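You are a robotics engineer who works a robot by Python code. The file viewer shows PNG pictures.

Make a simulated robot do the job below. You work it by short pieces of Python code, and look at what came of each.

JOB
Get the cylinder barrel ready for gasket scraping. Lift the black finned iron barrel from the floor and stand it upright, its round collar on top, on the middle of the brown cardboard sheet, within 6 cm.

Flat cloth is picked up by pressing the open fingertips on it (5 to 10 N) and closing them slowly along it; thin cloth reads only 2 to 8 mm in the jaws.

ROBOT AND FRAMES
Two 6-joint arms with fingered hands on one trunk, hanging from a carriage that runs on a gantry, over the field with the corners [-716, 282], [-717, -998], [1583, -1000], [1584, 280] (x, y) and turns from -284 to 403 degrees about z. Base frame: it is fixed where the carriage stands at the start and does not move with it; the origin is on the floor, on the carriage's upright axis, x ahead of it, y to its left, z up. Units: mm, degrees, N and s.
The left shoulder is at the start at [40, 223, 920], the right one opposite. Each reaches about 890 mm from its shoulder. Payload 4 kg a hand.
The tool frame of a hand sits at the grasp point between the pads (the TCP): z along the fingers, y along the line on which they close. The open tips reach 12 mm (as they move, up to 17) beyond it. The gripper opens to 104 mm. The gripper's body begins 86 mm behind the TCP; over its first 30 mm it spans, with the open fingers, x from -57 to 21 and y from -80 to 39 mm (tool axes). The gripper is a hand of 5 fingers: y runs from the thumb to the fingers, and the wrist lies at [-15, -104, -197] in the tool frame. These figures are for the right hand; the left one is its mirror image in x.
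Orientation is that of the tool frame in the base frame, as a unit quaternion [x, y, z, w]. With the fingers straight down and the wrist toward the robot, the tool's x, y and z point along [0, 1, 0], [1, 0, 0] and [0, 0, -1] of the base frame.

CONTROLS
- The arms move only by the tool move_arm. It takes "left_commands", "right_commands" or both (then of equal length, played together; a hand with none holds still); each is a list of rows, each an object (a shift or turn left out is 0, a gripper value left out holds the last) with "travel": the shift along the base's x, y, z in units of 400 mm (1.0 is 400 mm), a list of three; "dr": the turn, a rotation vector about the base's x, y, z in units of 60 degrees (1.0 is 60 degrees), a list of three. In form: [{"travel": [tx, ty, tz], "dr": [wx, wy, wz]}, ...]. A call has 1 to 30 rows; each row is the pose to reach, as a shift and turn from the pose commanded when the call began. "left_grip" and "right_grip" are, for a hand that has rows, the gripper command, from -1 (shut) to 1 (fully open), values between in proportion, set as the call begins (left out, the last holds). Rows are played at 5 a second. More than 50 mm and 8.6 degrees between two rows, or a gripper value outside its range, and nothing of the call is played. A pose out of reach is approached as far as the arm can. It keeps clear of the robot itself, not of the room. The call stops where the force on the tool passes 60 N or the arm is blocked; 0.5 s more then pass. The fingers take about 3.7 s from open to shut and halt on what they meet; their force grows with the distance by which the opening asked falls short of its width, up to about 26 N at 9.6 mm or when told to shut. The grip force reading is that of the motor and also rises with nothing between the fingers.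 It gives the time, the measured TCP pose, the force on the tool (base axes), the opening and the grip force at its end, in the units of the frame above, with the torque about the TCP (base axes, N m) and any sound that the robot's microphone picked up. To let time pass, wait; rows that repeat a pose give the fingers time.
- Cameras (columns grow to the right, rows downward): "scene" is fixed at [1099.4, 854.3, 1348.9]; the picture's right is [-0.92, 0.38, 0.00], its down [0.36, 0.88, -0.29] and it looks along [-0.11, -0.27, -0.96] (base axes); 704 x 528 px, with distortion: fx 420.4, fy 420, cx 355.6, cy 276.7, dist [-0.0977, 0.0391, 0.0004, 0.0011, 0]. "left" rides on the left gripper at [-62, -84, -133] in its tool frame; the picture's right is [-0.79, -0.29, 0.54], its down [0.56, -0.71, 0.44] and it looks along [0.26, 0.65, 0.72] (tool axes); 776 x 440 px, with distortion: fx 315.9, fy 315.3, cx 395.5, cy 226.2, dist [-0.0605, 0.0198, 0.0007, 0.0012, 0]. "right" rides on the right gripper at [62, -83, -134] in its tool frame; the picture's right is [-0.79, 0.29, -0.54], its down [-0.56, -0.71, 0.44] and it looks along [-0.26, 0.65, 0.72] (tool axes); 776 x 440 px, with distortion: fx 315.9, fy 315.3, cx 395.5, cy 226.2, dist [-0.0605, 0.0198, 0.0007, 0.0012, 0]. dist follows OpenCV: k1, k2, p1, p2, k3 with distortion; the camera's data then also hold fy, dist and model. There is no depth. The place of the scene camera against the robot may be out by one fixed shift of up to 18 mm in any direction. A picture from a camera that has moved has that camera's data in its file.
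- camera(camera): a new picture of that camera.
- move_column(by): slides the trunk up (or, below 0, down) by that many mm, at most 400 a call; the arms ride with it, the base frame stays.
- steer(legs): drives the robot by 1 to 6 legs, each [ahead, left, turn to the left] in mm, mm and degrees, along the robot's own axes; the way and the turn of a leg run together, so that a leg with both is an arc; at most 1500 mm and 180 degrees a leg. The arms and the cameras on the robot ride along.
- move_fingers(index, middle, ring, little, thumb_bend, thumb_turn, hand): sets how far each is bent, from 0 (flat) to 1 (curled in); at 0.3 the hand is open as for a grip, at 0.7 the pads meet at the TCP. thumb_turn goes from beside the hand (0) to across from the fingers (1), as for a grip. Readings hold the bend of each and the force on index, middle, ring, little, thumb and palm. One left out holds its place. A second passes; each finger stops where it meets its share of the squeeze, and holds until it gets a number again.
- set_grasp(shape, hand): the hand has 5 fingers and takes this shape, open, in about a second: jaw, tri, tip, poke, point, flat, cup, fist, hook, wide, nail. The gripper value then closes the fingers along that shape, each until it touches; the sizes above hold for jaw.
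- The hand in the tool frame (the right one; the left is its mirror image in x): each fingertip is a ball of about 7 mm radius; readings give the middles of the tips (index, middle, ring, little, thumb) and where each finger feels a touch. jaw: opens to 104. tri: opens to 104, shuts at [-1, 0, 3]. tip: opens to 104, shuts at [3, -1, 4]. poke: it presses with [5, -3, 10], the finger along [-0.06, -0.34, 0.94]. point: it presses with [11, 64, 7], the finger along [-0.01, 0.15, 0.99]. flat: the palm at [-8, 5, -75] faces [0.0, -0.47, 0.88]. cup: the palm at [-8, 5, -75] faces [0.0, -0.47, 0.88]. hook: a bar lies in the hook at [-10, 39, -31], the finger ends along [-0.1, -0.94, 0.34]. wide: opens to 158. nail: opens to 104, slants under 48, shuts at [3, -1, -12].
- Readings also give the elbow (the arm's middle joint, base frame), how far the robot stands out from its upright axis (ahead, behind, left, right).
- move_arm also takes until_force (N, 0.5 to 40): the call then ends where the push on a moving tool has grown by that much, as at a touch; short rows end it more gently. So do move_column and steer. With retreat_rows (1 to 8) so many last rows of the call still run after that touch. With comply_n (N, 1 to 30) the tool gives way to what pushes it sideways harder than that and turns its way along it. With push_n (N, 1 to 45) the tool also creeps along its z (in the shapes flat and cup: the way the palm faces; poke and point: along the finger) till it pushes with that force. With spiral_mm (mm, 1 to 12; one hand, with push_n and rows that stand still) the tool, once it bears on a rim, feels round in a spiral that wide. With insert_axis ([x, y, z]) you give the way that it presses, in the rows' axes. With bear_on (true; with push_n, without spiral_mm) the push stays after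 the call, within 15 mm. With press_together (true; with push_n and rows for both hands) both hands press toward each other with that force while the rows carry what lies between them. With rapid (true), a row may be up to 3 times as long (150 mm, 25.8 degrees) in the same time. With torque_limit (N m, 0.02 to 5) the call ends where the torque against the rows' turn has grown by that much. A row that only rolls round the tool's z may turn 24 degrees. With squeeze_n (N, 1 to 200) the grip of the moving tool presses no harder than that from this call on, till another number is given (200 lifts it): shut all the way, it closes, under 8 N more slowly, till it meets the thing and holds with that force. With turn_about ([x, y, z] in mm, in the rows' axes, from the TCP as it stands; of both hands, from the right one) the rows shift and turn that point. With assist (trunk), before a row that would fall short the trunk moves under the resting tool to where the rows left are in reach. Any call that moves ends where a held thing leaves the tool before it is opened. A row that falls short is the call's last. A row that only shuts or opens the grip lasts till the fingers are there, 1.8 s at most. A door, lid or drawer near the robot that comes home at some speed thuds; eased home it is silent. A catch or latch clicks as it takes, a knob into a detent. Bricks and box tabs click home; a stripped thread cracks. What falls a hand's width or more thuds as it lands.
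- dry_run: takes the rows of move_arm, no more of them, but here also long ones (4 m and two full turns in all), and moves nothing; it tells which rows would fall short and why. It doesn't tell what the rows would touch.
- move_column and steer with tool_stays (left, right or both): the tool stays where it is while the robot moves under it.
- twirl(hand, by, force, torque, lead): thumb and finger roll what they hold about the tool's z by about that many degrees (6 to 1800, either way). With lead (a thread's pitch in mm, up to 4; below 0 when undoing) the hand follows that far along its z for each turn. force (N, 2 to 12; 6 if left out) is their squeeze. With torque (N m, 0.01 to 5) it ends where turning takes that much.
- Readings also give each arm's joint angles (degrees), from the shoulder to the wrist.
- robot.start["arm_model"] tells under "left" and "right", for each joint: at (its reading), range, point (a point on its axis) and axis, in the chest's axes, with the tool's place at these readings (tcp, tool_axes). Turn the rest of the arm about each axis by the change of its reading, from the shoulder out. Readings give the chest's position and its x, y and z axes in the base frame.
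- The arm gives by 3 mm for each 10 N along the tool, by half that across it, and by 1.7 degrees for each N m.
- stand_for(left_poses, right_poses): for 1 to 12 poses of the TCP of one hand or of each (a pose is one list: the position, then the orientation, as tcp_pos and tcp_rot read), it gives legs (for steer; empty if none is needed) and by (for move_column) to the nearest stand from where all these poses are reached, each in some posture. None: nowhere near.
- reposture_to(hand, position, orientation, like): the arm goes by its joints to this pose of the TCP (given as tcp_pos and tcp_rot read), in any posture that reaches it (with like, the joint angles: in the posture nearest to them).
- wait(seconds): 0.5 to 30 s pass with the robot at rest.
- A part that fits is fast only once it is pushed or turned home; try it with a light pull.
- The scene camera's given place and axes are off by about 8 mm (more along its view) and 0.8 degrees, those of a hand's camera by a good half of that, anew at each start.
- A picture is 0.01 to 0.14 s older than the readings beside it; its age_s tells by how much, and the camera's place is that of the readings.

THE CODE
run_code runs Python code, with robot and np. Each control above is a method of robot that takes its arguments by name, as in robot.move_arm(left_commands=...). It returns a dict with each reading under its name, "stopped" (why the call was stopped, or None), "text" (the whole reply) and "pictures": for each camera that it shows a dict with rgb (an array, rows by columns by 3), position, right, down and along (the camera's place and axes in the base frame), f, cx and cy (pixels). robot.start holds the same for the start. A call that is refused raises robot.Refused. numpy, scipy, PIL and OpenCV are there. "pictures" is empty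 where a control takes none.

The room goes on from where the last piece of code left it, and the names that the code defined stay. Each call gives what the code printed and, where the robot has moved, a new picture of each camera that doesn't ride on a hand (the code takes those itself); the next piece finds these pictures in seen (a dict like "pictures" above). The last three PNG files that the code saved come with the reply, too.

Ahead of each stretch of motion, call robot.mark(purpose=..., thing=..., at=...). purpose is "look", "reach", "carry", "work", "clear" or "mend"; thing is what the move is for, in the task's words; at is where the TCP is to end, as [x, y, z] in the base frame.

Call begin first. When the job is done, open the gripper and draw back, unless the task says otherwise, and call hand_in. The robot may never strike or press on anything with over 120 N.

Request:
begin()

```text
The code runs in /workdir/runs/start0.
time: 0.0
left_tcp_pos: [308.7, 403.0, 260.8]
left_tcp_rot: [0.707, 0.708, 0.001, 0.0]
left_ft_force: [-0.9, -0.1, 0.6]
left_wrist_torque: [-0.04, 0.01, -0.02]
left_grip_width: 103.9
left_gripper_force: 0.0
left_shape: jaw
left_bend: [0.3, 0.3, 0.3, 0.3, 0.3, 0.98]
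left_finger forces: [0.0, 0.0, 0.0, 0.1, 0.0, 0.0]
left_fingertips: [[-11.0, 57.7, 2.6], [10.1, 59.1, 4.0], [30.6, 58.3, -0.4], [55.1, 55.0, -17.7], [0.5, -59.1, 2.4]]
left_joint angles: [-24.5, 20.8, 0.0, 89.7, 20.8, -28.2, 0.0]
left_elbow: [-67.3, 346.0, 611.9]
right_tcp_pos: [566.4, 67.3, 291.7]
right_tcp_rot: [0.707, 0.707, 0.0, -0.001]
right_ft_force: [-0.6, -0.3, 0.4]
right_wrist_torque: [0.0, -0.02, 0.0]
right_grip_width: 103.6
right_gripper_force: 0.0
right_shape: jaw
right_bend: [0.3, 0.3, 0.3, 0.3, 0.3, 0.98]
right_finger forces: [0.0, 0.0, 0.0, 0.1, 0.0, 0.1]
right_fingertips: [[11.4, 58.5, 3.0], [-10.0, 59.0, 4.2], [-31.2, 59.4, -0.4], [-54.7, 54.4, -16.7], [-0.3, -59.5, 2.2]]
right_joint angles: [44.8, -21.3, 0.0, 8.5, 127.0, 26.7, -127.1]
right_elbow: [286.9, -99.5, 712.7]
trunk travel left (down, up): [-93.0, 707.0]
robot x, y, heading: [1.6, 1.5, 0.2]
stands out: [643.0, 136.0, 467.0, 295.0]
chest position: [-1.0, 0.2, 919.3]
chest axes: [[1.0, 0.0, 0.0], [0.0, 1.0, 0.0], [0.0, 0.0, 1.0]]
at 0 s; pictures: scene
```

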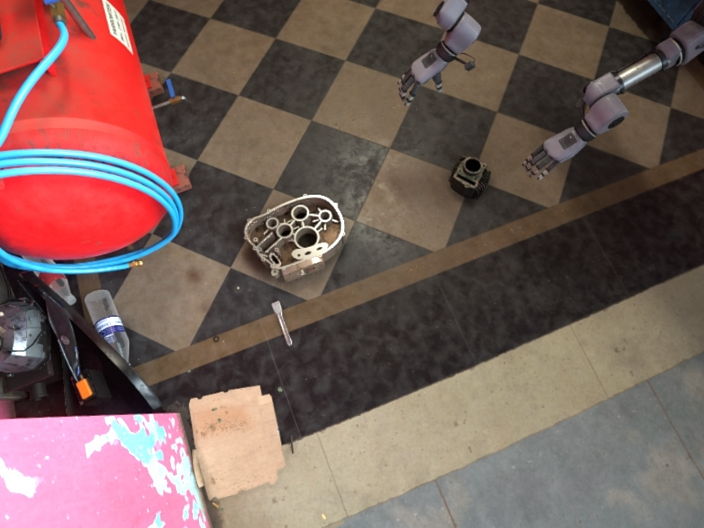

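```python
import numpy as np, cv2
from PIL import Image
print(robot.start.keys())
p=robot.start['pictures']['scene']
print({k:v for k,v in p.items() if k!='rgb'})
print(robot.start['arm_model'])
im=Image.fromarray(p['rgb'])
im.resize((1408,1056),Image.LANCZOS).save('s0.png')
im.crop((430,135,510,215)).resize((960,960),Image.BICUBIC).save('s1.png')
im.crop((160,350,320,528)).resize((960,1068),Image.BICUBIC).save('s2.png')
```

```text
dict_keys(['stopped', 'text', 'time', 'left_tcp_pos', 'left_tcp_rot', 'left_ft_force', 'left_wrist_torque', 'left_grip_width', 'left_gripper_force', 'left_shape', 'left_bend', 'left_finger forces', 'left_fingertips', 'left_joint angles', 'left_elbow', 'right_tcp_pos', 'right_tcp_rot', 'right_ft_force', 'right_wrist_torque', 'right_grip_width', 'right_gripper_force', 'right_shape', 'right_bend', 'right_finger forces', 'right_fingertips', 'right_joint angles', 'right_elbow', 'trunk travel left (down, up)', 'robot x, y, heading', 'stands out', 'chest position', 'chest axes', 'pictures', 'arm_model'])
{'position': array([1099.4,  854.3, 1348.9]), 'right': array([-0.9244,  0.3815,  0.    ]), 'down': array([ 0.3646,  0.8836, -0.2936]), 'along': array([-0.112 , -0.2714, -0.9559]), 'f': 420.4, 'cx': 355.6, 'cy': 276.7, 'fy': 420.0, 'dist': array([-0.0977,  0.0391,  0.0004,  0.0011,  0.    ]), 'model': 'radial', 'age_s': 0.121}
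{'left': {'at': [-24.5, 20.77, 0.0, 89.74, 20.75, -28.19, -0.01], 'range': [[-66.0, 170.0], [-23.0, 147.0], [0.0, 0.0], [2.0, 144.0], [-164.0, 164.0], [-115.0, 115.0], [-172.0, 172.0]], 'point': [[39.9, 152.4, 0.0], [39.9, 223.0, 0.0], [-0.1, 259.6, -87.8], [-66.0, 345.0, -305.3], [11.9, 355.9, -372.4], [202.6, 418.8, -460.3], [235.7, 418.9, -504.1]], 'axis': [[0.0, -1.0, 0.0], [0.9099, 0.0, -0.4148], [0.0, 0.0, 0.0], [-0.1471, -0.935, -0.3226], [-0.9082, -0.0016, 0.4186], [0.0013, -1.0, -0.0009], [-0.6027, -0.0015, 0.7979]], 'slides': [False, False, False, False, False, False, False], 'tcp': [307.3, 404.1, -657.4], 'tool_axes': [[-0.0012, 1.0, 0.0009], [1.0, 0.0012, 0.0012], [0.0012, 0.0009, -1.0]]}, 'right': {'at': [44.77, -21.26, 0.0, 8.52, 126.98, 26.72, -127.12], 'range': [[-66.0, 170.0], [-23.0, 147.0], [0.0, 0.0], [2.0, 144.0], [-164.0, 164.0], [-115.0, 115.0], [-172.0, 172.0]], 'point': [[39.9, -152.3, 0.0], [39.9, -223.0, 0.0], [107.7, -185.6, -68.3], [287.3, -98.2, -206.4], [343.5, -61.1, -284.8], [462.1, 52.0, -430.3], [495.2, 52.0, -474.2]], 'axis': [[0.0, -1.0, 0.0], [-0.71, 0.0, -0.7042], [0.0, 0.0, 0.0], [0.2554, -0.9319, -0.2574], [0.7543, 0.3586, -0.5499], [-0.6368, 0.6035, -0.4798], [0.6019, 0.0001, -0.7986]], 'slides': [False, False, False, False, False, False, False], 'tcp': [566.6, 67.0, -627.5], 'tool_axes': [[0.0, 1.0, 0.0001], [1.0, 0.0, 0.0], [0.0, 0.0001, -1.0]]}}
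at 0 s; pictures: s0.png, s1.png, s2.png
```

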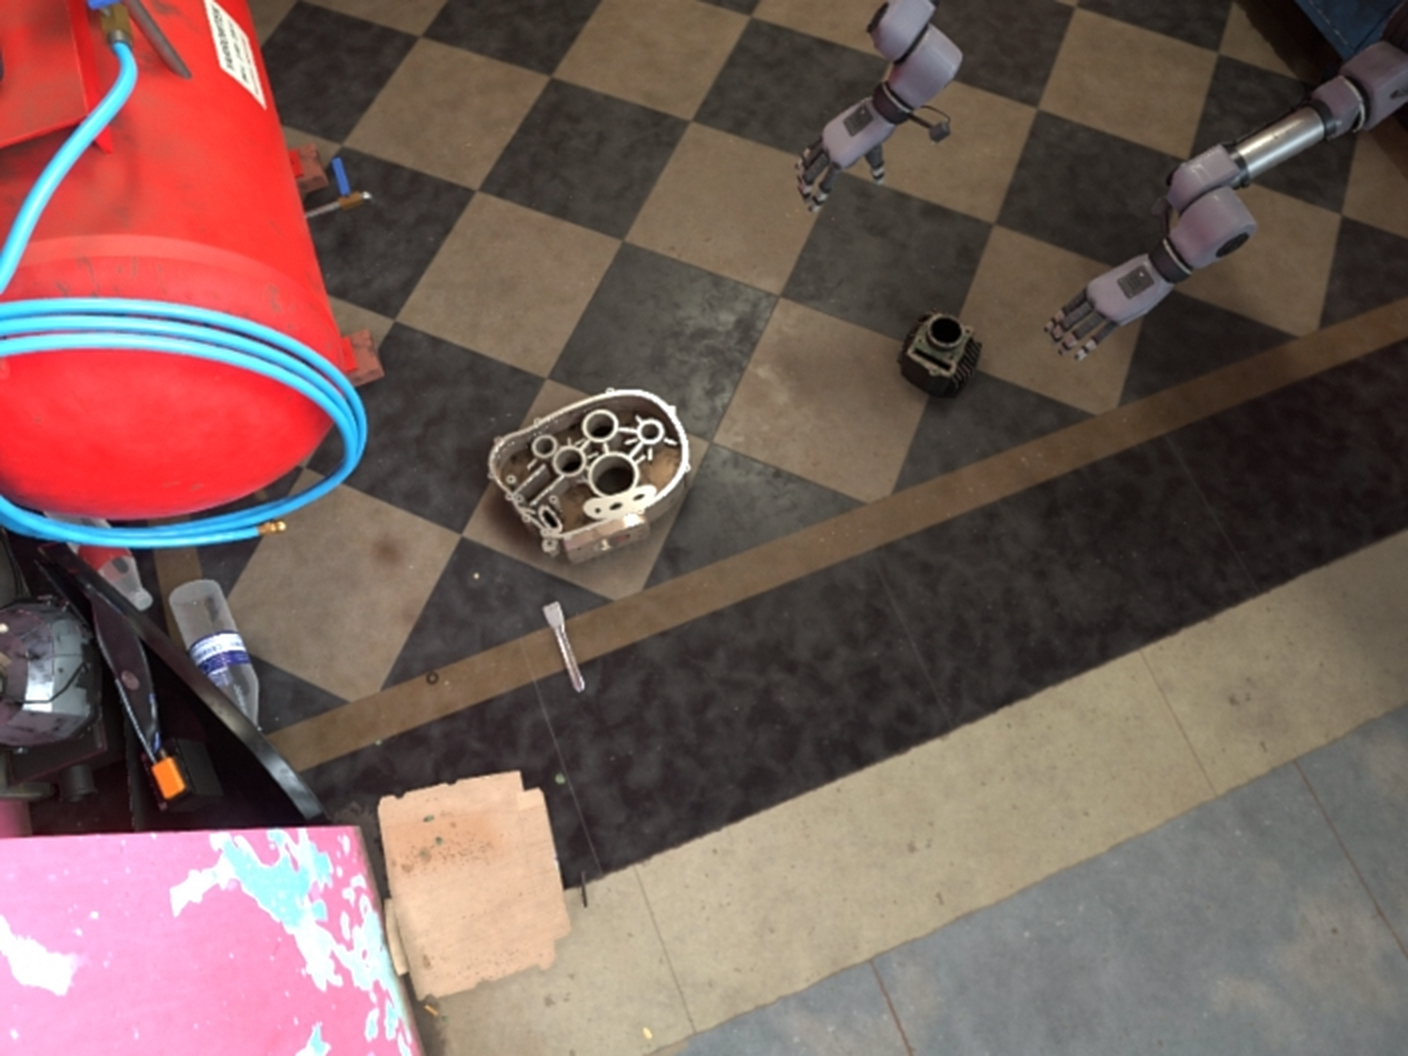

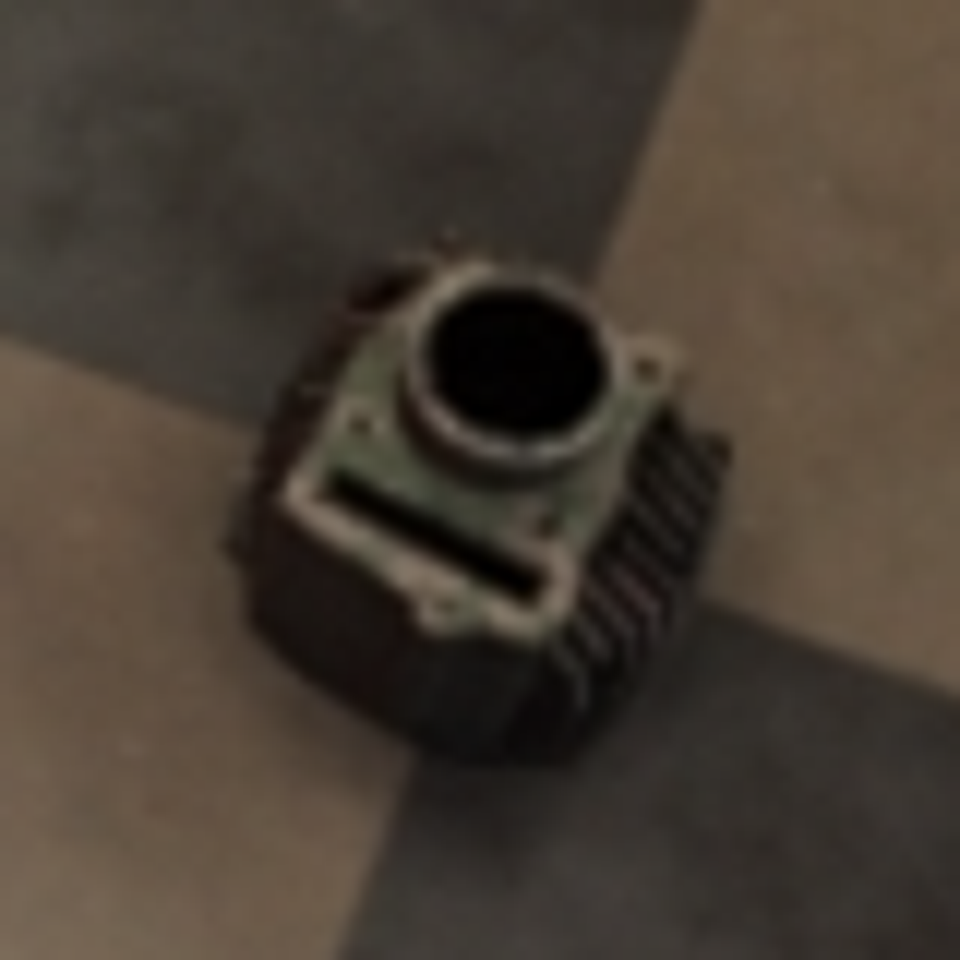

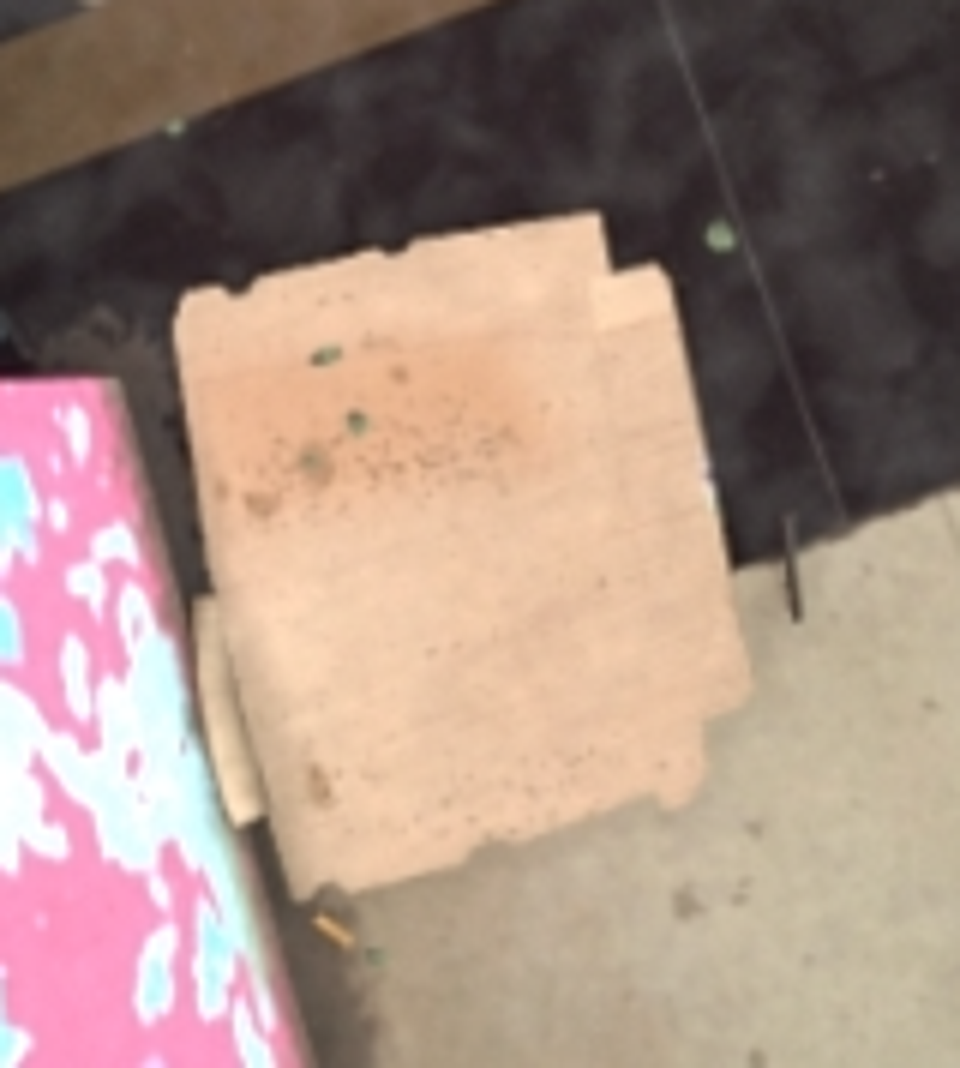

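```python
def ray(p,u,v):
    K=np.array([[p['f'],0,p['cx']],[0,p['fy'],p['cy']],[0,0,1.]])
    x,y=cv2.undistortPoints(np.array([[[u,v]]],float),K,np.array(p['dist'],float))[0,0]
    d=np.array(p['right'])*x+np.array(p['down'])*y+np.array(p['along'])
    return np.array(p['position'],float),d/np.linalg.norm(d)
def onz(p,u,v,z=0):
    o,d=ray(p,u,v); return o+d*(z-o[2])/d[2]
def proj(p,X):
    X=np.atleast_2d(np.array(X,float))-np.array(p['position'])
    c=np.stack([X@p['right'],X@p['down'],X@p['along']],1)
    K=np.array([[p['f'],0,p['cx']],[0,p['fy'],p['cy']],[0,0,1.]])
    return cv2.projectPoints(c,np.zeros(3),np.zeros(3),K,np.array(p['dist'],float))[0][:,0]
def tri(*rays):
    A=np.zeros((3,3));b=np.zeros(3)
    for o,d in rays:
        M=np.eye(3)-np.outer(d,d);A+=M;b+=M@o
    X=np.linalg.solve(A,b)
    return X,[np.linalg.norm((np.eye(3)-np.outer(d,d))@(X-o)) for o,d in rays]
np.set_printoptions(precision=1,suppress=True)
S0=p
L0=robot.camera(camera='left')['pictures']['left']
R0=robot.camera(camera='right')['pictures']['right']
Image.fromarray(L0['rgb']).resize((1552,880),Image.LANCZOS).save('l.png')
Image.fromarray(R0['rgb']).resize((1552,880),Image.LANCZOS).save('r.png')
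for z in (0,70,100,120): print(z,onz(S0,430+515/12-.5,135+365/12-.5,z))
for c in [(178,292),(600,212),(662,265),(750,700),(690,805),(298,900)]:
    print(onz(S0,160+c[0]/6-.5,350+c[1]/6-.5,3))
print(L0['position'],R0['position'])
```

```text
0 [375.3 235.1   0. ]
70 [412.8 267.2  70. ]
100 [428.9 281.  100. ]
120 [439.7 290.1 120. ]
[1577.8  641.8    3. ]
[1356.1  685.4    3. ]
[1334.8  723.1    3. ]
[1365.9  940.4    3. ]
[1410.9  975.7    3. ]
[1608.5  946.3    3. ]
[223.8 340.3 393.5] [482.9 128.2 426. ]
at 0 s; pictures: l.png, r.png
```

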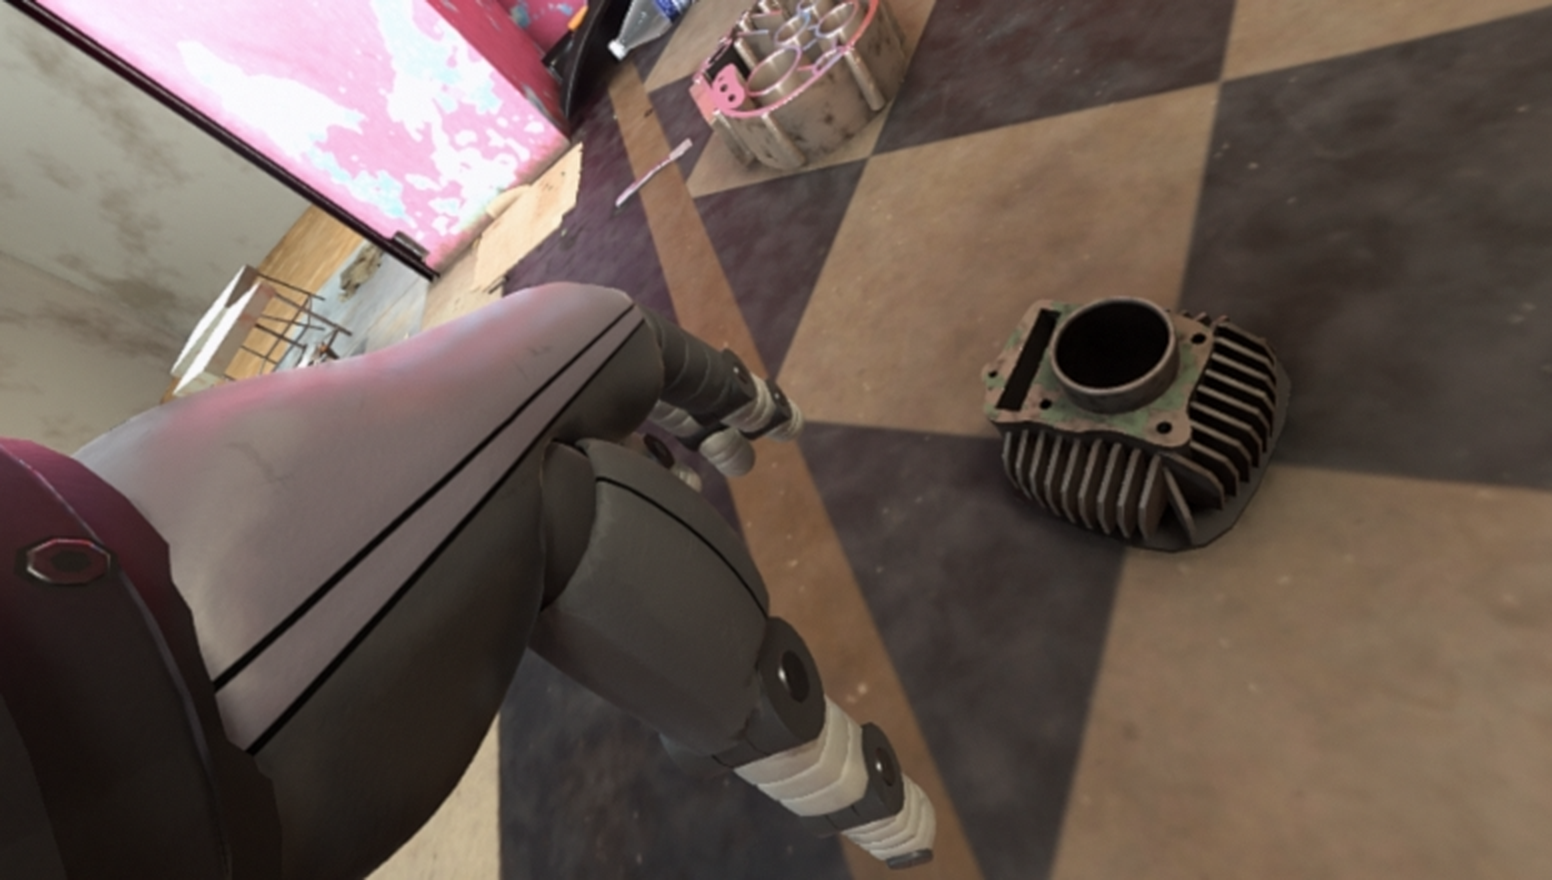

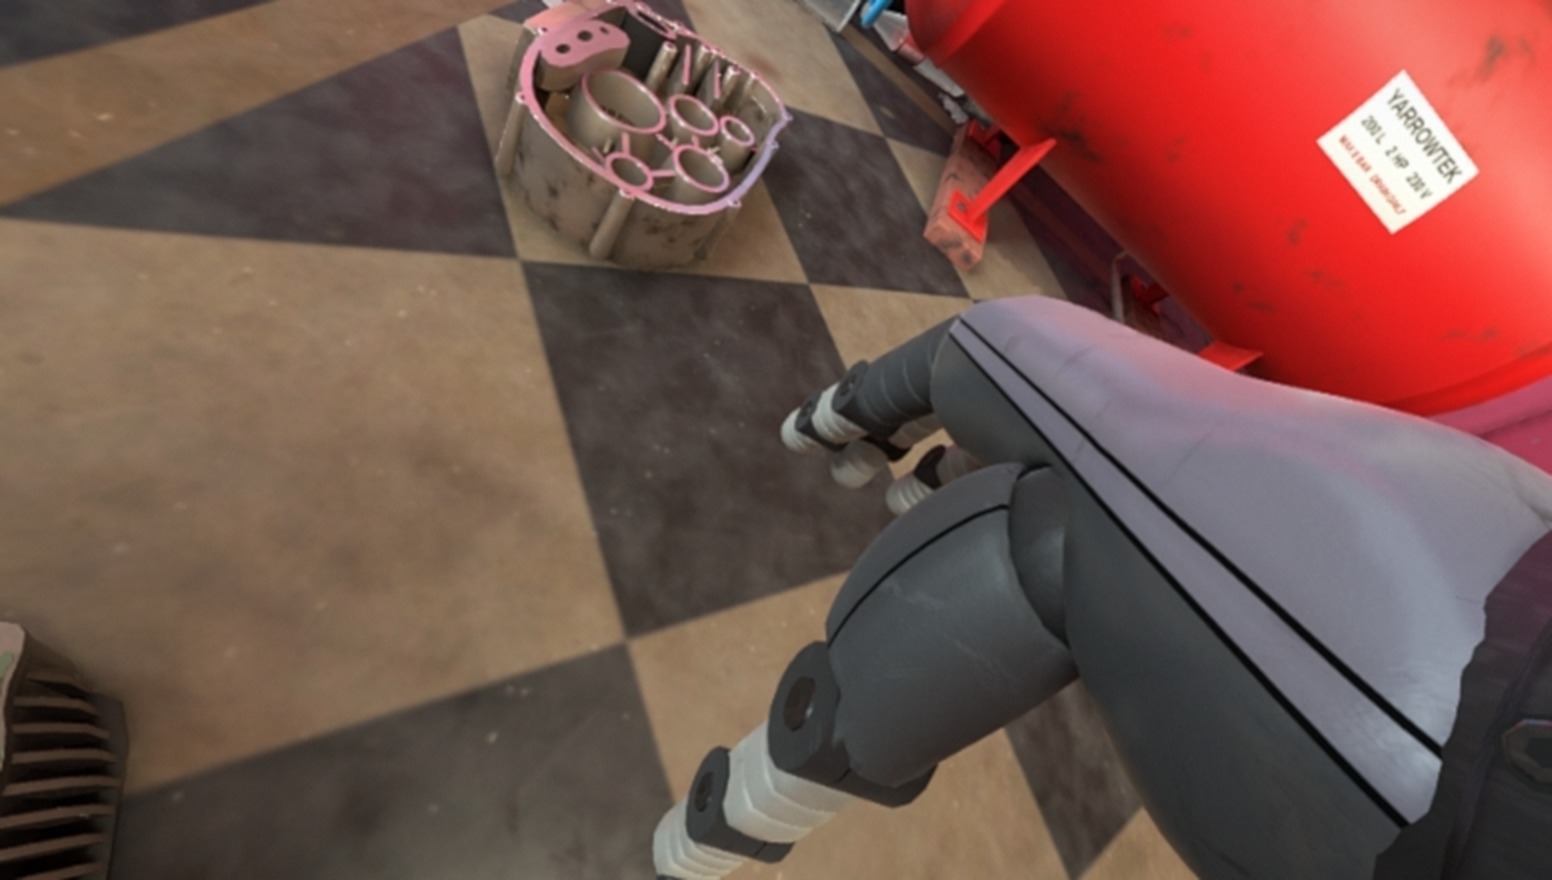

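```python
def crop(p,box,s,name,gamma=1.0):
    a=(255*(p['rgb']/255.)**gamma).astype(np.uint8)
    Image.fromarray(a).crop(box).resize(((box[2]-box[0])*s,(box[3]-box[1])*s),Image.BICUBIC).save(name)
crop(L0,(480,130,660,290),6,'a.png',0.7)
crop(L0,(170,0,370,170),6,'b.png',1.2)
print(tri(ray(S0,430+515/12-.5,135+365/12-.5),ray(L0,1114/2-.5,344/2-.5)))
# tile corners
for n,s,l,r in [('A',(712,443),(868,157),(520,260)),('B',(779,294),(1221,82),(627,641)),('C',(622,239),None,(808,283))]:
    print(n,onz(S0,s[0]/2-.5,s[1]/2-.5), None if l is None else onz(L0,l[0]/2-.5,l[1]/2-.5), onz(R0,r[0]/2-.5,r[1]/2-.5))
```

```text
(array([424. , 267.5,  91.5]), [np.float64(8.742144250979095), np.float64(8.74214425097903)])
A [863.7 282.2   0. ] [870.  269.1   0. ] [867.1 264.5   0. ]
B [630.7  46.3   0. ] [637.2  38.4   0. ] [636.5  35.    0. ]
C [ 859.4 -184.4    0. ] None [1096.6   36.7    0. ]
at 0 s; pictures: a.png, b.png
```

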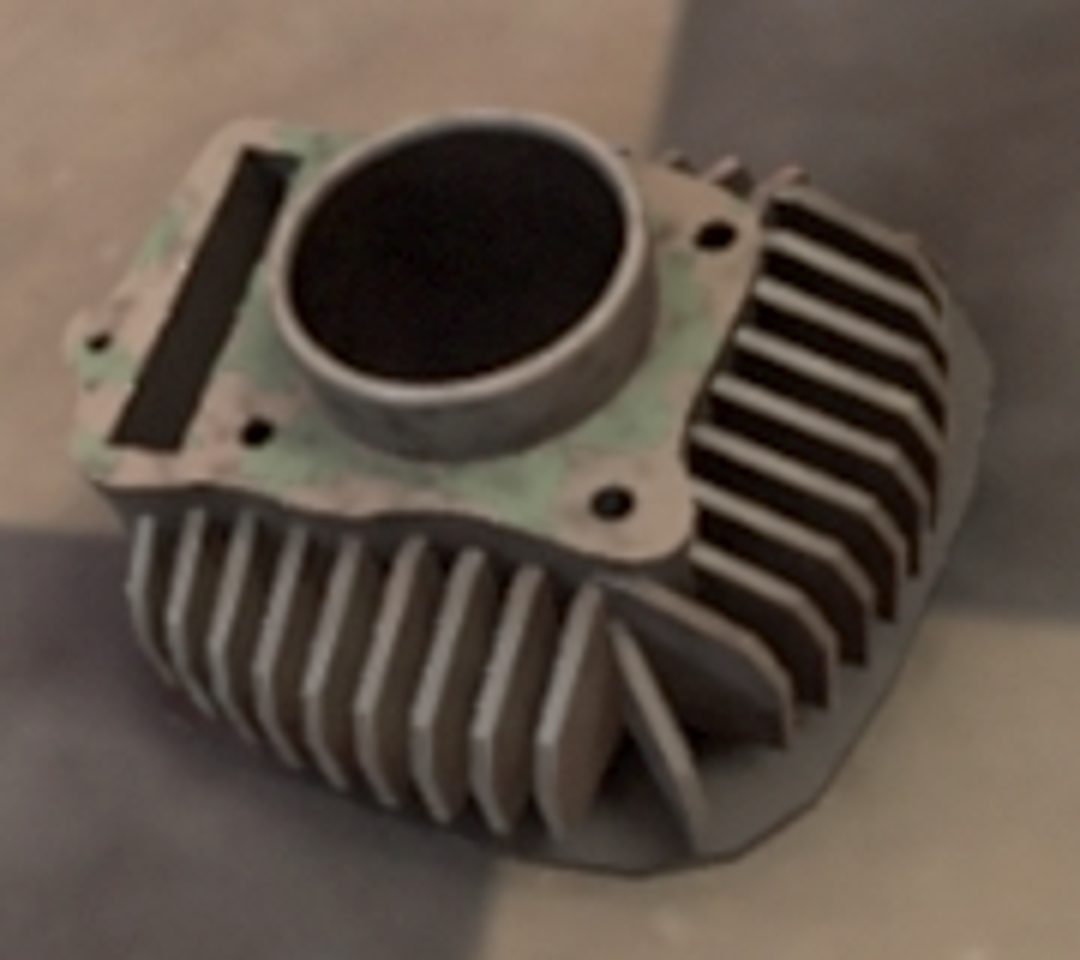

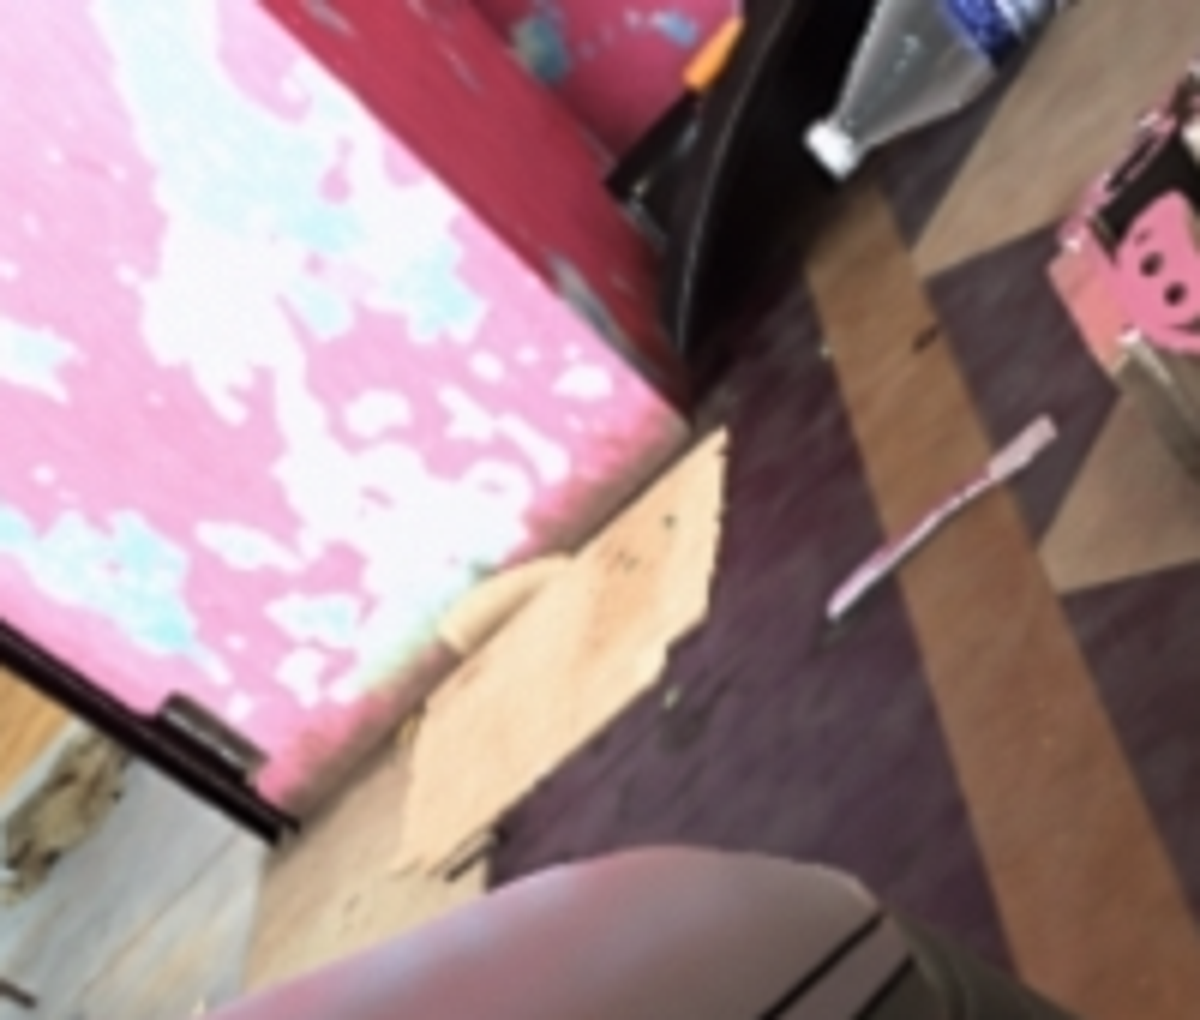

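```python
from scipy.optimize import least_squares
from scipy.spatial.transform import Rotation as Rot
def avg(cam,n=6):
    ps=[robot.camera(camera=cam)['pictures'][cam] for _ in range(n)]
    q=dict(ps[0]); q['rgb']=np.mean([x['rgb'] for x in ps],0).round().astype(np.uint8); return q
S0=avg('scene',3)
def sub(p,uv,w=4):
    g=cv2.cvtColor(p['rgb'],cv2.COLOR_RGB2GRAY).astype(np.float32)
    c=np.array([[uv]],np.float32)
    cv2.cornerSubPix(g,c,(w,w),(-1,-1),(3,50,0.001)); return c[0,0].astype(float)
# grid: B=(0,0); i along (+,+) ; j along (+,-)
def G(i,j,g=(636,37,325,45)):
    a=np.radians(g[3]); return np.array([g[0]+g[2]*(i*np.cos(a)+j*np.sin(a)),g[1]+g[2]*(i*np.sin(a)-j*np.cos(a)),0])
from PIL import ImageDraw
obs={}
for nm,p in (('S',S0),('L',L0),('R',R0)):
    im=Image.fromarray(p['rgb']); im=im.resize((im.width*2,im.height*2),Image.LANCZOS); d=ImageDraw.Draw(im)
    for i in range(-4,4):
        for j in range(-3,4):
            X=G(i,j)
            if nm=='S': X=X+[-6,12,0]
            if (X-p['position'])@p['along']/np.linalg.norm(X-p['position'])<0.55: continue
            uv=proj(p,X)[0]
            if 6<uv[0]<p['rgb'].shape[1]-6 and 6<uv[1]<p['rgb'].shape[0]-6:
                c=sub(p,uv,5); obs[nm,i,j]=c
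                x,y=(c+.5)*2; d.ellipse((x-4,y-4,x+4,y+4),outline='yellow'); d.text((x+6,y),f'{i},{j}',fill='yellow')
    im.save(f'g{nm}.png')
```

```text
at 0 s; pictures: gS.png, gL.png, gR.png
```

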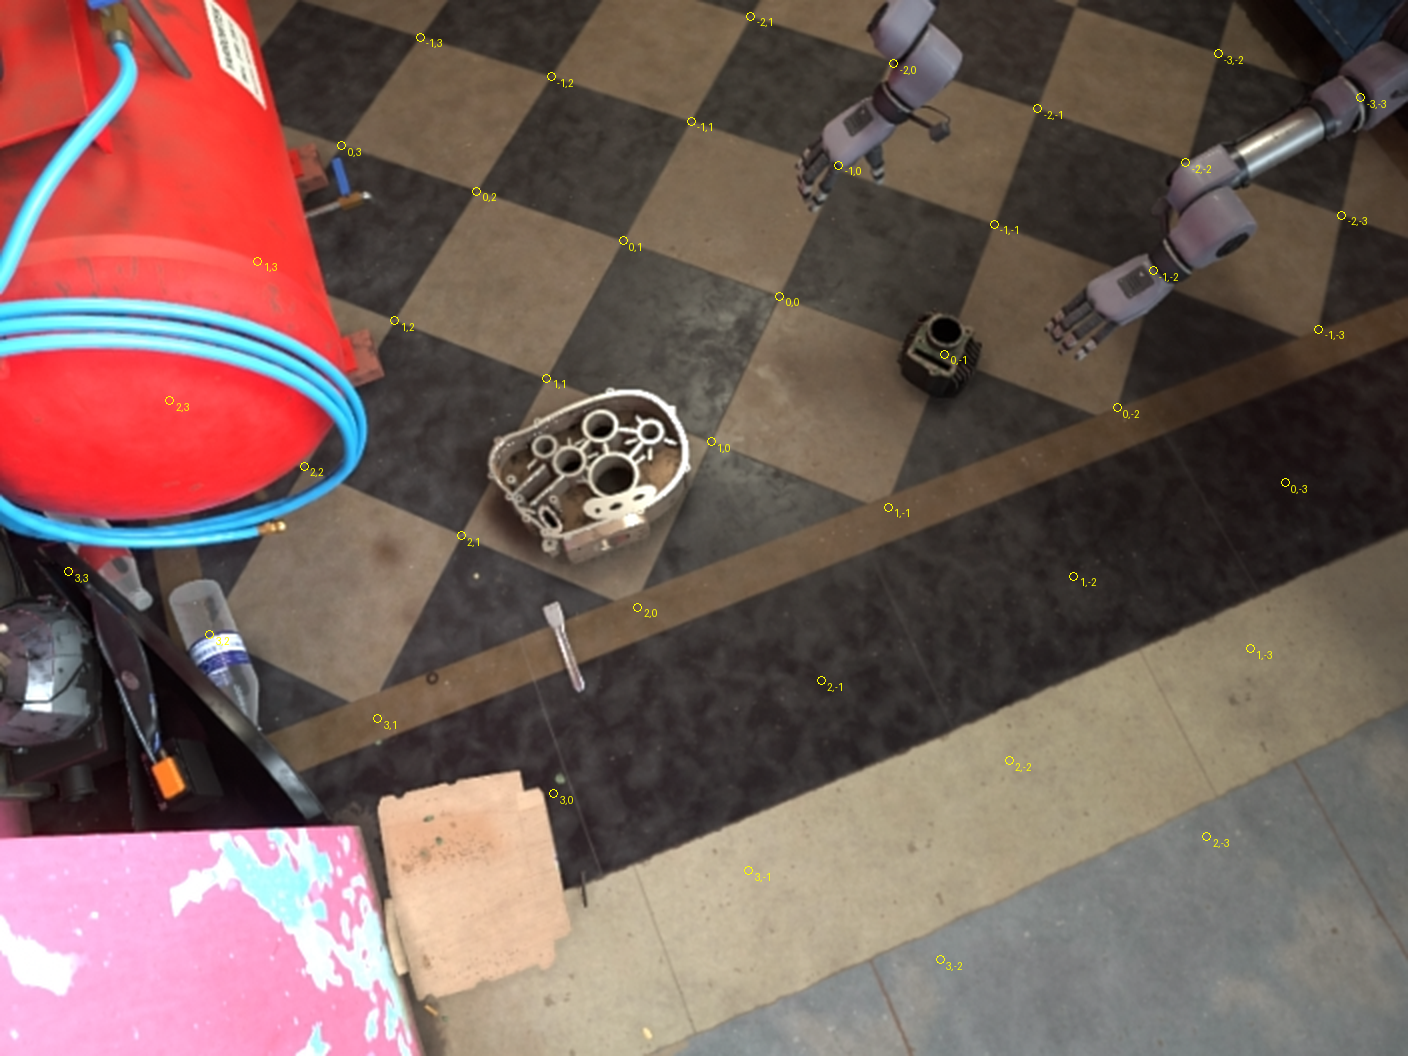

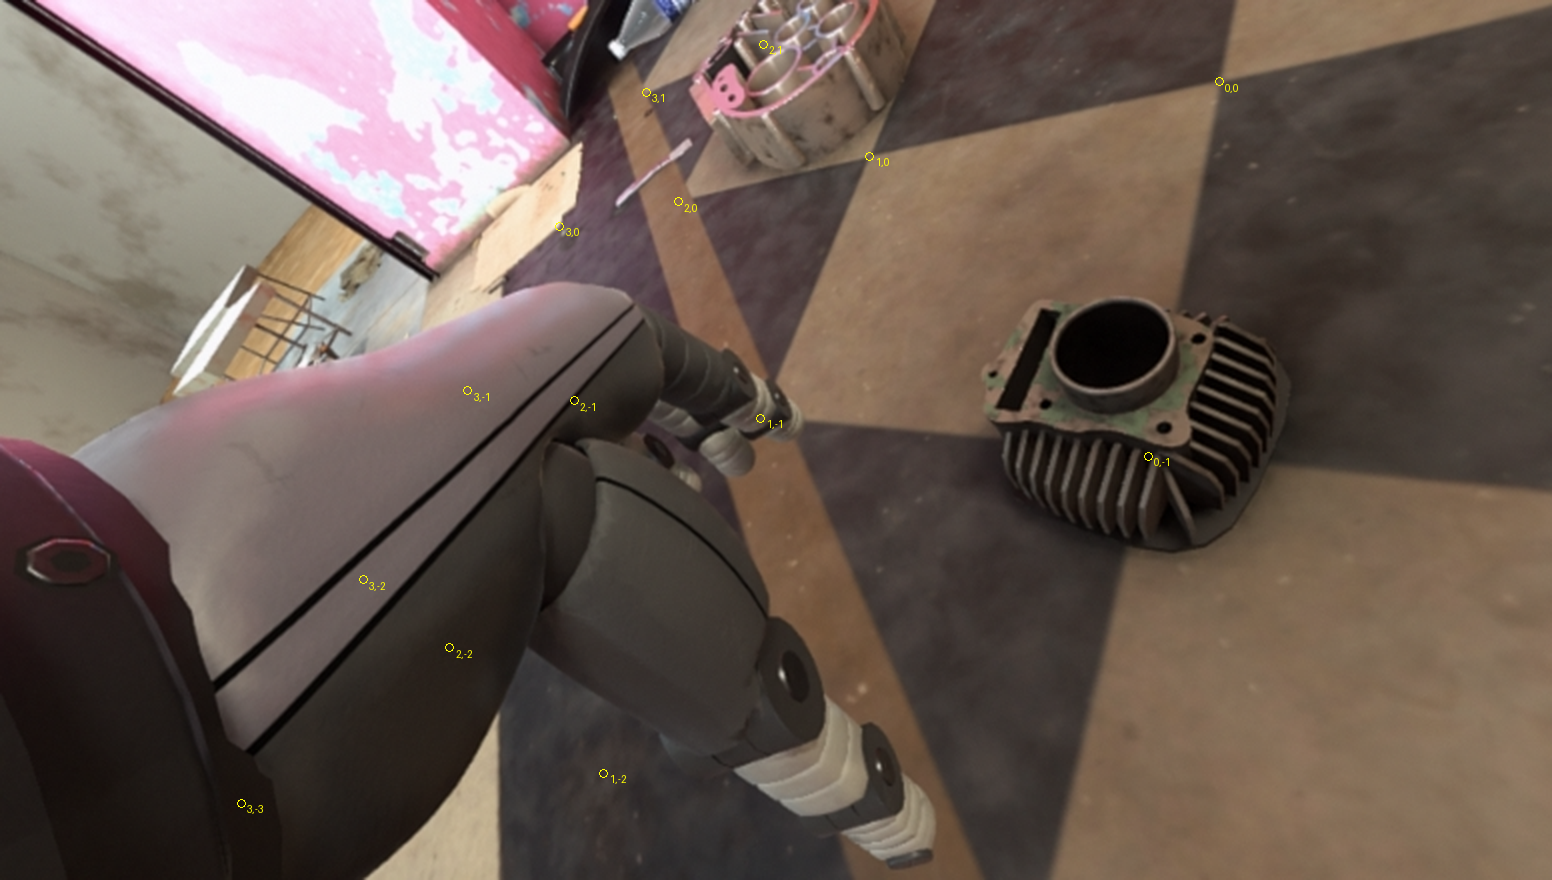

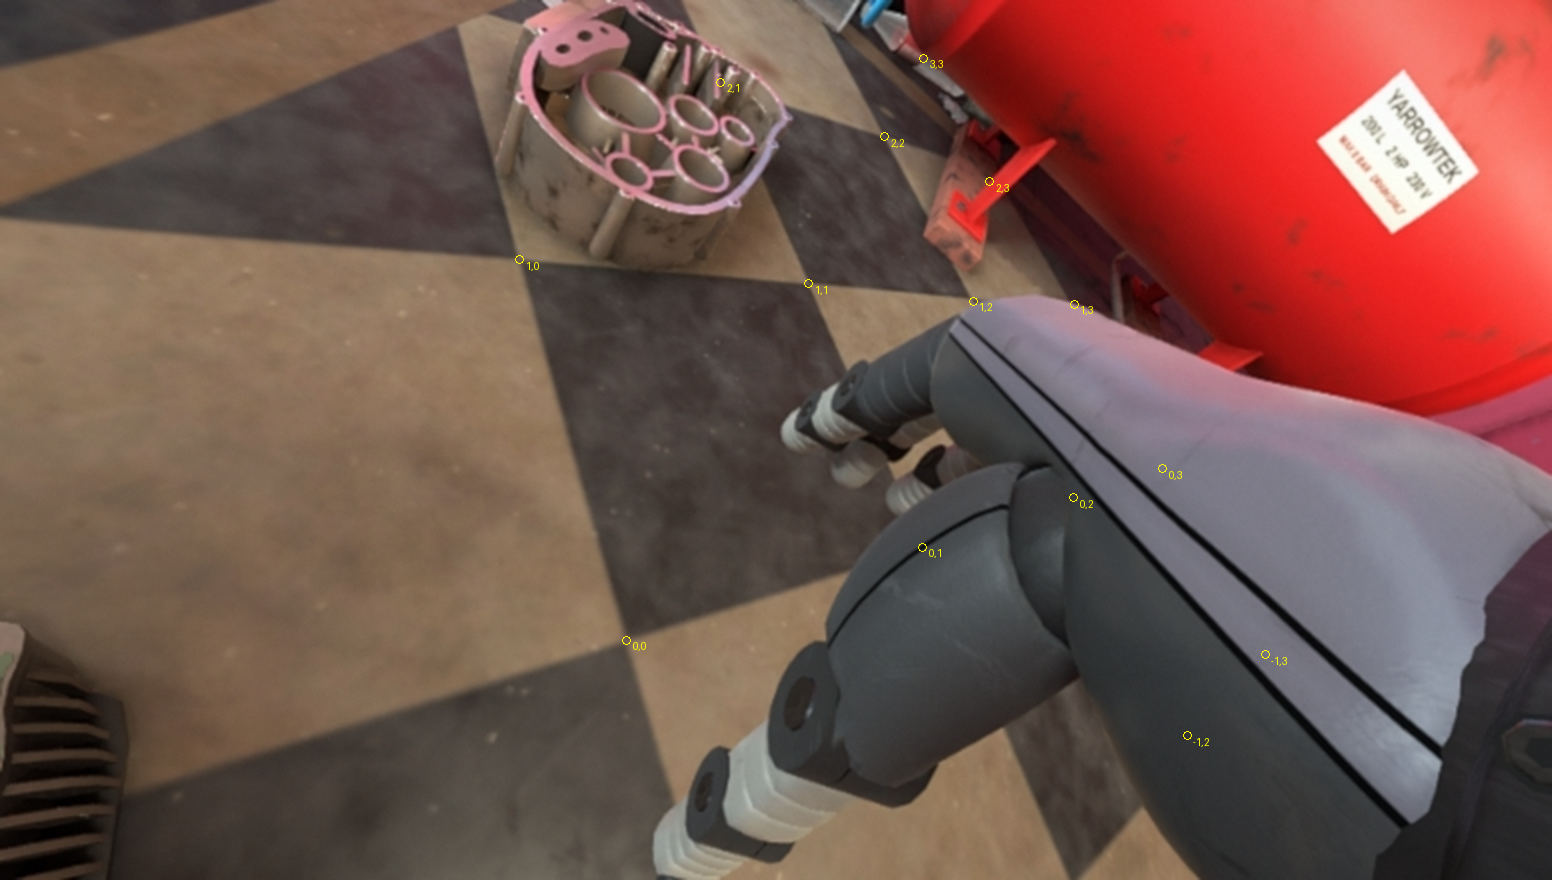

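```python
good=[('S',i,j) for i,j in [(-1,3),(-1,2),(-1,1),(-2,1),(0,2),(0,1),(0,0),(1,2),(1,1),(1,0),(2,1),(-1,-1),(-2,-1),(-3,-2),(-2,-3)]]+[('L',0,0),('L',1,0),('R',0,0),('R',1,0),('R',1,1),('R',2,2)]
def la(x,y): return (480+x/6-.5,130+y/6-.5)
def lb(x,y): return (170+x/6-.5,y/6-.5)
def sa(x,y): return (430+x/12-.5,135+y/12-.5)
def sb(x,y): return (160+x/6-.5,350+y/6-.5)
def h2(x,y): return (x/2-.5,y/2-.5)
pts={'collar':{'S':sa(517,364),'L':la(459,256)},
 'h2':{'S':sa(648,368),'L':la(611,503)},'h3':{'S':sa(545,522),'L':la(257,431)},'h4':{'S':sa(440,605),'L':la(97,341)},
 'slot':{'S':sa(434,534),'L':la(211,294)},
 'c1':{'S':sb(178,292),'L':lb(727,427)},'green':{'S':sb(720,236),'L':lb(672,697)},'c2':{'S':sb(600,212),'L':lb(708,614)}}
# points on tile lines: (cam,uv,axis,index)
lines=[('L',h2(900,430),'j',-1),('L',h2(1450,481),'j',-1),('L',h2(1090,710),'i',0),('L',h2(1198,200),'i',0),('R',h2(200,237),'i',1),('R',h2(300,745),'i',0)]
cams={'S':S0,'L':L0,'R':R0}
def adj(p,d):
    q=dict(p);R=Rot.from_rotvec(np.radians(d[3:6]));q['position']=p['position']+d[:3]
    for k in('right','down','along'):q[k]=R.apply(p[k])
    return q
names=list(pts)
def res(x):
    C={n:adj(cams[n],x[6*k:6*k+6]) for k,n in enumerate('SLR')}; g=x[18:22]; P=x[22:].reshape(-1,3)
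    r=list(x[:6]/[10,10,12,.5,.5,.5])+list(x[6:12]/[3,3,3,.3,.3,.3])+list(x[12:18]/[3,3,3,.3,.3,.3])
    for k in good: r+=list((proj(C[k[0]],G(k[1],k[2],g))[0]-obs[k])/.3)
    for n,X in zip(names,P):
        for c,uv in pts[n].items(): r+=list((proj(C[c],X)[0]-uv)/.6)
        if n in('c1','c2','green'): r.append((X[2]-2)/2)
    for c,uv,ax,idx in lines:
        X=onz(C[c],*uv); a=np.radians(g[3]); v=X[:2]-g[:2]
        val=v@[np.cos(a),np.sin(a)] if ax=='i' else v@[np.sin(a),-np.cos(a)]
        r.append((val-idx*g[2])/2.5)
    return np.array(r)
x0=np.r_[np.zeros(18),636,37,325,45,np.concatenate([tri(*[ray(cams[c],*uv) for c,uv in pts[n].items()])[0] for n in names])]
sol=least_squares(res,x0);x=sol.x
np.set_printoptions(precision=2)
print(x[:18].reshape(3,6),x[18:22],np.abs(sol.fun).max())
for n,X in zip(names,x[22:].reshape(-1,3)):print(n,X)
dS=x[:6]
Sc,Lc,Rc=[adj(cams[n],x[6*k:6*k+6]) for k,n in enumerate('SLR')]
zt=x[24]; zf=x[22:].reshape(-1,3)[1:5,2].mean()
print('collar');
for c in [(272,280),(645,230),(500,110),(420,402)]: X=onz(Lc,*la(*c),zt);print(X,np.linalg.norm(X-x[22:25]))
print('flange',zf)
for c in [(235,122),(70,345),(80,470),(200,482),(340,517),(430,508),(620,562),(690,520),(688,440),(760,220),(714,236),(611,503),(257,431)]: print(c,onz(Lc,*la(*c),zf))
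print('base')
for c in [(500,860),(640,878),(740,862),(820,802),(965,545),(992,380)]: print(c,onz(Lc,*la(*c),0))
print('cardboard')
cb=np.array([onz(Sc,*sb(*c),3) for c in [(178,292),(600,212),(610,272),(662,265),(750,700),(703,722),(690,805),(298,900),(218,600)]]);print(cb)
m=cv2.moments(cb[:,:2].astype(np.float32));print(m['m10']/m['m00'],m['m01']/m['m00'],cv2.minAreaRect(cb[:,:2].astype(np.float32)))
print('pillar',onz(Sc,*sb(120,380)),onz(Sc,*sb(315,1060)),onz(Lc,*lb(690,425)),onz(Lc,*lb(300,825)))
```

```text
[[ -7.98 -11.56   2.98   0.01  -0.26   0.58]
 [ -0.68  -0.06   1.47  -0.1    0.1   -0.18]
 [  1.39   1.1    0.4   -0.1    0.07  -0.03]] [637.67  35.48 324.75  44.98] 1.8857873533560603
collar [426.82 257.74  90.72]
h2 [380.97 263.92  71.37]
h3 [432.57 300.57  70.45]
h4 [473.   313.28  69.31]
slot [465.16 290.66  71.08]
c1 [1579.71  635.42    2.72]
green [1301.59  710.65    1.32]
c2 [1356.8   675.84    1.65]
collar
[445.28 283.77  90.72] 31.907020635839896
[410.52 233.75  90.72] 29.010719492643794
[448.33 234.49  90.72] 31.67110325693521
[406.21 279.33  90.72] 29.847338120159353
flange 70.55067322383357
(235, 122) [499.23 264.    70.55]
(70, 345) [475.05 318.22  70.55]
(80, 470) [447.55 331.48  70.55]
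(200, 482) [429.83 314.75  70.55]
(340, 517) [407.16 299.14  70.55]
(430, 508) [398.94 286.33  70.55]
(620, 562) [371.47 269.18  70.55]
(690, 520) [371.34 256.54  70.55]
(688, 440) [383.77 247.64  70.55]
(760, 220) [411.91 212.79  70.55]
(714, 236) [414.21 219.81  70.55]
(611, 503) [381.4  263.66  70.55]
(257, 431) [432.43 300.68  70.55]
base
(500, 860) [363.56 308.36   0.  ]
(640, 878) [347.27 290.16   0.  ]
(740, 862) [340.82 274.62   0.  ]
(820, 802) [343.12 257.04   0.  ]
(965, 545) [370.68 206.6    0.  ]
(992, 380) [395.69 180.64   0.  ]
cardboard
[[1579.78  634.48    3.  ]
 [1356.6   676.12    3.  ]
 [1361.53  707.17    3.  ]
 [1334.85  713.7     3.  ]
 [1363.88  932.      3.  ]
 [1389.52  933.34    3.  ]
 [1408.75  967.93    3.  ]
 [1607.65  940.5     3.  ]
 [1603.88  789.71    3.  ]]
1478.0808525464874 804.3711705005601 ((1475.9998779296875, 803.7244873046875), (306.95050048828125, 257.195556640625), 82.14744567871094)
pillar [1622.74  666.19    0.  ] [1623.1  1013.89    0.  ] [1651.43  670.04    0.  ] [1625.98 1089.56    0.  ]
at 0 s; pictures: none, as the robot has not moved
```

```python
np.set_printoptions(precision=0)
print('block',onz(Sc,*h2(383,375)),onz(Rc,*h2(925,238)),onz(Rc,*h2(968,272)))
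print('label',tri(ray(Sc,*h2(266,108)),ray(Rc,*h2(1317,141))),tri(ray(Sc,*h2(224,68)),ray(Rc,*h2(1403,70))))
for nm,uv in [('sil1',(250,10)),('sil2',(310,250)),('hose',(366,425)),('hose2',(285,526)),('hose3',(130,545)),('dome',(130,515))]:
    print(nm,[onz(Sc,*h2(*uv),z) for z in (200,300,400,500,600,700)])
print('case',tri(ray(Sc,*h2(651,432)),ray(Rc,*h2(629,172))),tri(ray(Sc,*h2(612,474)),ray(Rc,*h2(623,102))))
print([onz(Sc,*h2(*uv),100) for uv in [(490,470),(690,450),(610,388),(575,560)]])
print('blue',onz(Sc,*h2(1340,70)))
# top view of the floor
xs=np.arange(-600,2000,2.);ys=np.arange(1300,-700,-2.)
XX,YY=np.meshgrid(xs,ys);uv=proj(Sc,np.stack([XX.ravel(),YY.ravel(),0*XX.ravel()],1)).reshape(*XX.shape,2).astype(np.float32)
top=cv2.remap(S0['rgb'],uv[...,0],uv[...,1],cv2.INTER_CUBIC)
im=Image.fromarray(top);d=ImageDraw.Draw(im)
for X in range(-500,2000,250): d.line((( X+600)/2,0,(X+600)/2,1000),fill=(90,160,90));d.text(((X+600)/2+2,2),str(X))
for Y in range(-500,1300,250): d.line((0,(1300-Y)/2,1300,(1300-Y)/2),fill=(90,160,90));d.text((2,(1300-Y)/2),str(Y))
im.save('top.png')
def quat(yaw): return (Rot.from_euler('z',yaw,degrees=True)*Rot.from_quat([.70711,.70711,0,0])).as_quat().tolist()
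for yaw in (0,20,36,60):
    print(yaw,robot.stand_for(left_poses=[[427,258,89]+quat(yaw)])['text'],'|',robot.stand_for(left_poses=[[1477,804,92]+quat(yaw)])['text'])
```

```text
block [1377.  -89.    0.] [1377.  -90.    0.] [1386. -179.    0.]
label (array([1346., -317.,  410.]), [np.float64(0.9699630472836986), np.float64(0.9699630472837895)]) (array([1364., -314.,  493.]), [np.float64(0.563929196518679), np.float64(0.5639291965188447)])
sil1 [array([1383., -836.,  200.]), array([1358., -690.,  300.]), array([1333., -544.,  400.]), array([1307., -399.,  500.]), array([1282., -253.,  600.]), array([1257., -107.,  700.])]
sil2 [array([1393., -233.,  200.]), array([1366., -140.,  300.]), array([1340.,  -47.,  400.]), array([1314.,   47.,  500.]), array([1288.,  140.,  600.]), array([1262.,  234.,  700.])]
hose [array([1381.,  123.,  200.]), array([1356.,  185.,  300.]), array([1331.,  248.,  400.]), array([1306.,  310.,  500.]), array([1281.,  373.,  600.]), array([1256.,  435.,  700.])]
hose2 [array([1539.,  236.,  200.]), array([1500.,  289.,  300.]), array([1461.,  341.,  400.]), array([1422.,  394.,  500.]), array([1383.,  447.,  600.]), array([1345.,  499.,  700.])]
hose3 [array([1773.,  173.,  200.]), array([1714.,  231.,  300.]), array([1655.,  289.,  400.]), array([1596.,  348.,  500.]), array([1536.,  406.,  600.]), array([1477.,  464.,  700.])]
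dome [array([1765.,  125.,  200.]), array([1706.,  187.,  300.]), array([1648.,  249.,  400.]), array([1589.,  312.,  500.]), array([1531.,  374.,  600.]), array([1473.,  436.,  700.])]
case (array([966., 238.,  66.]), [np.float64(0.3442801453896264), np.float64(0.34428014538959406)]) (array([1051.,  288.,   65.]), [np.float64(2.5860385517568503), np.float64(2.586038551756773)])
[array([1235.,  219.,  100.]), array([922., 308., 100.]), array([1004.,  153.,  100.]), array([1156.,  415.,  100.])]
blue [-739.  -59.    0.]
0 legs: [[300.0, 75.0, 0.0]]
by: 0.0 | legs: None
by: None
20 legs: [[300.0, 0.0, 0.0]]
by: 0.0 | legs: None
by: None
36 legs: [[300.0, 0.0, 0.0]]
by: 0.0 | legs: None
by: None
60 legs: [[300.0, -75.0, 0.0]]
by: 0.0 | legs: None
by: None
at 0 s; pictures: scene, top.png
```

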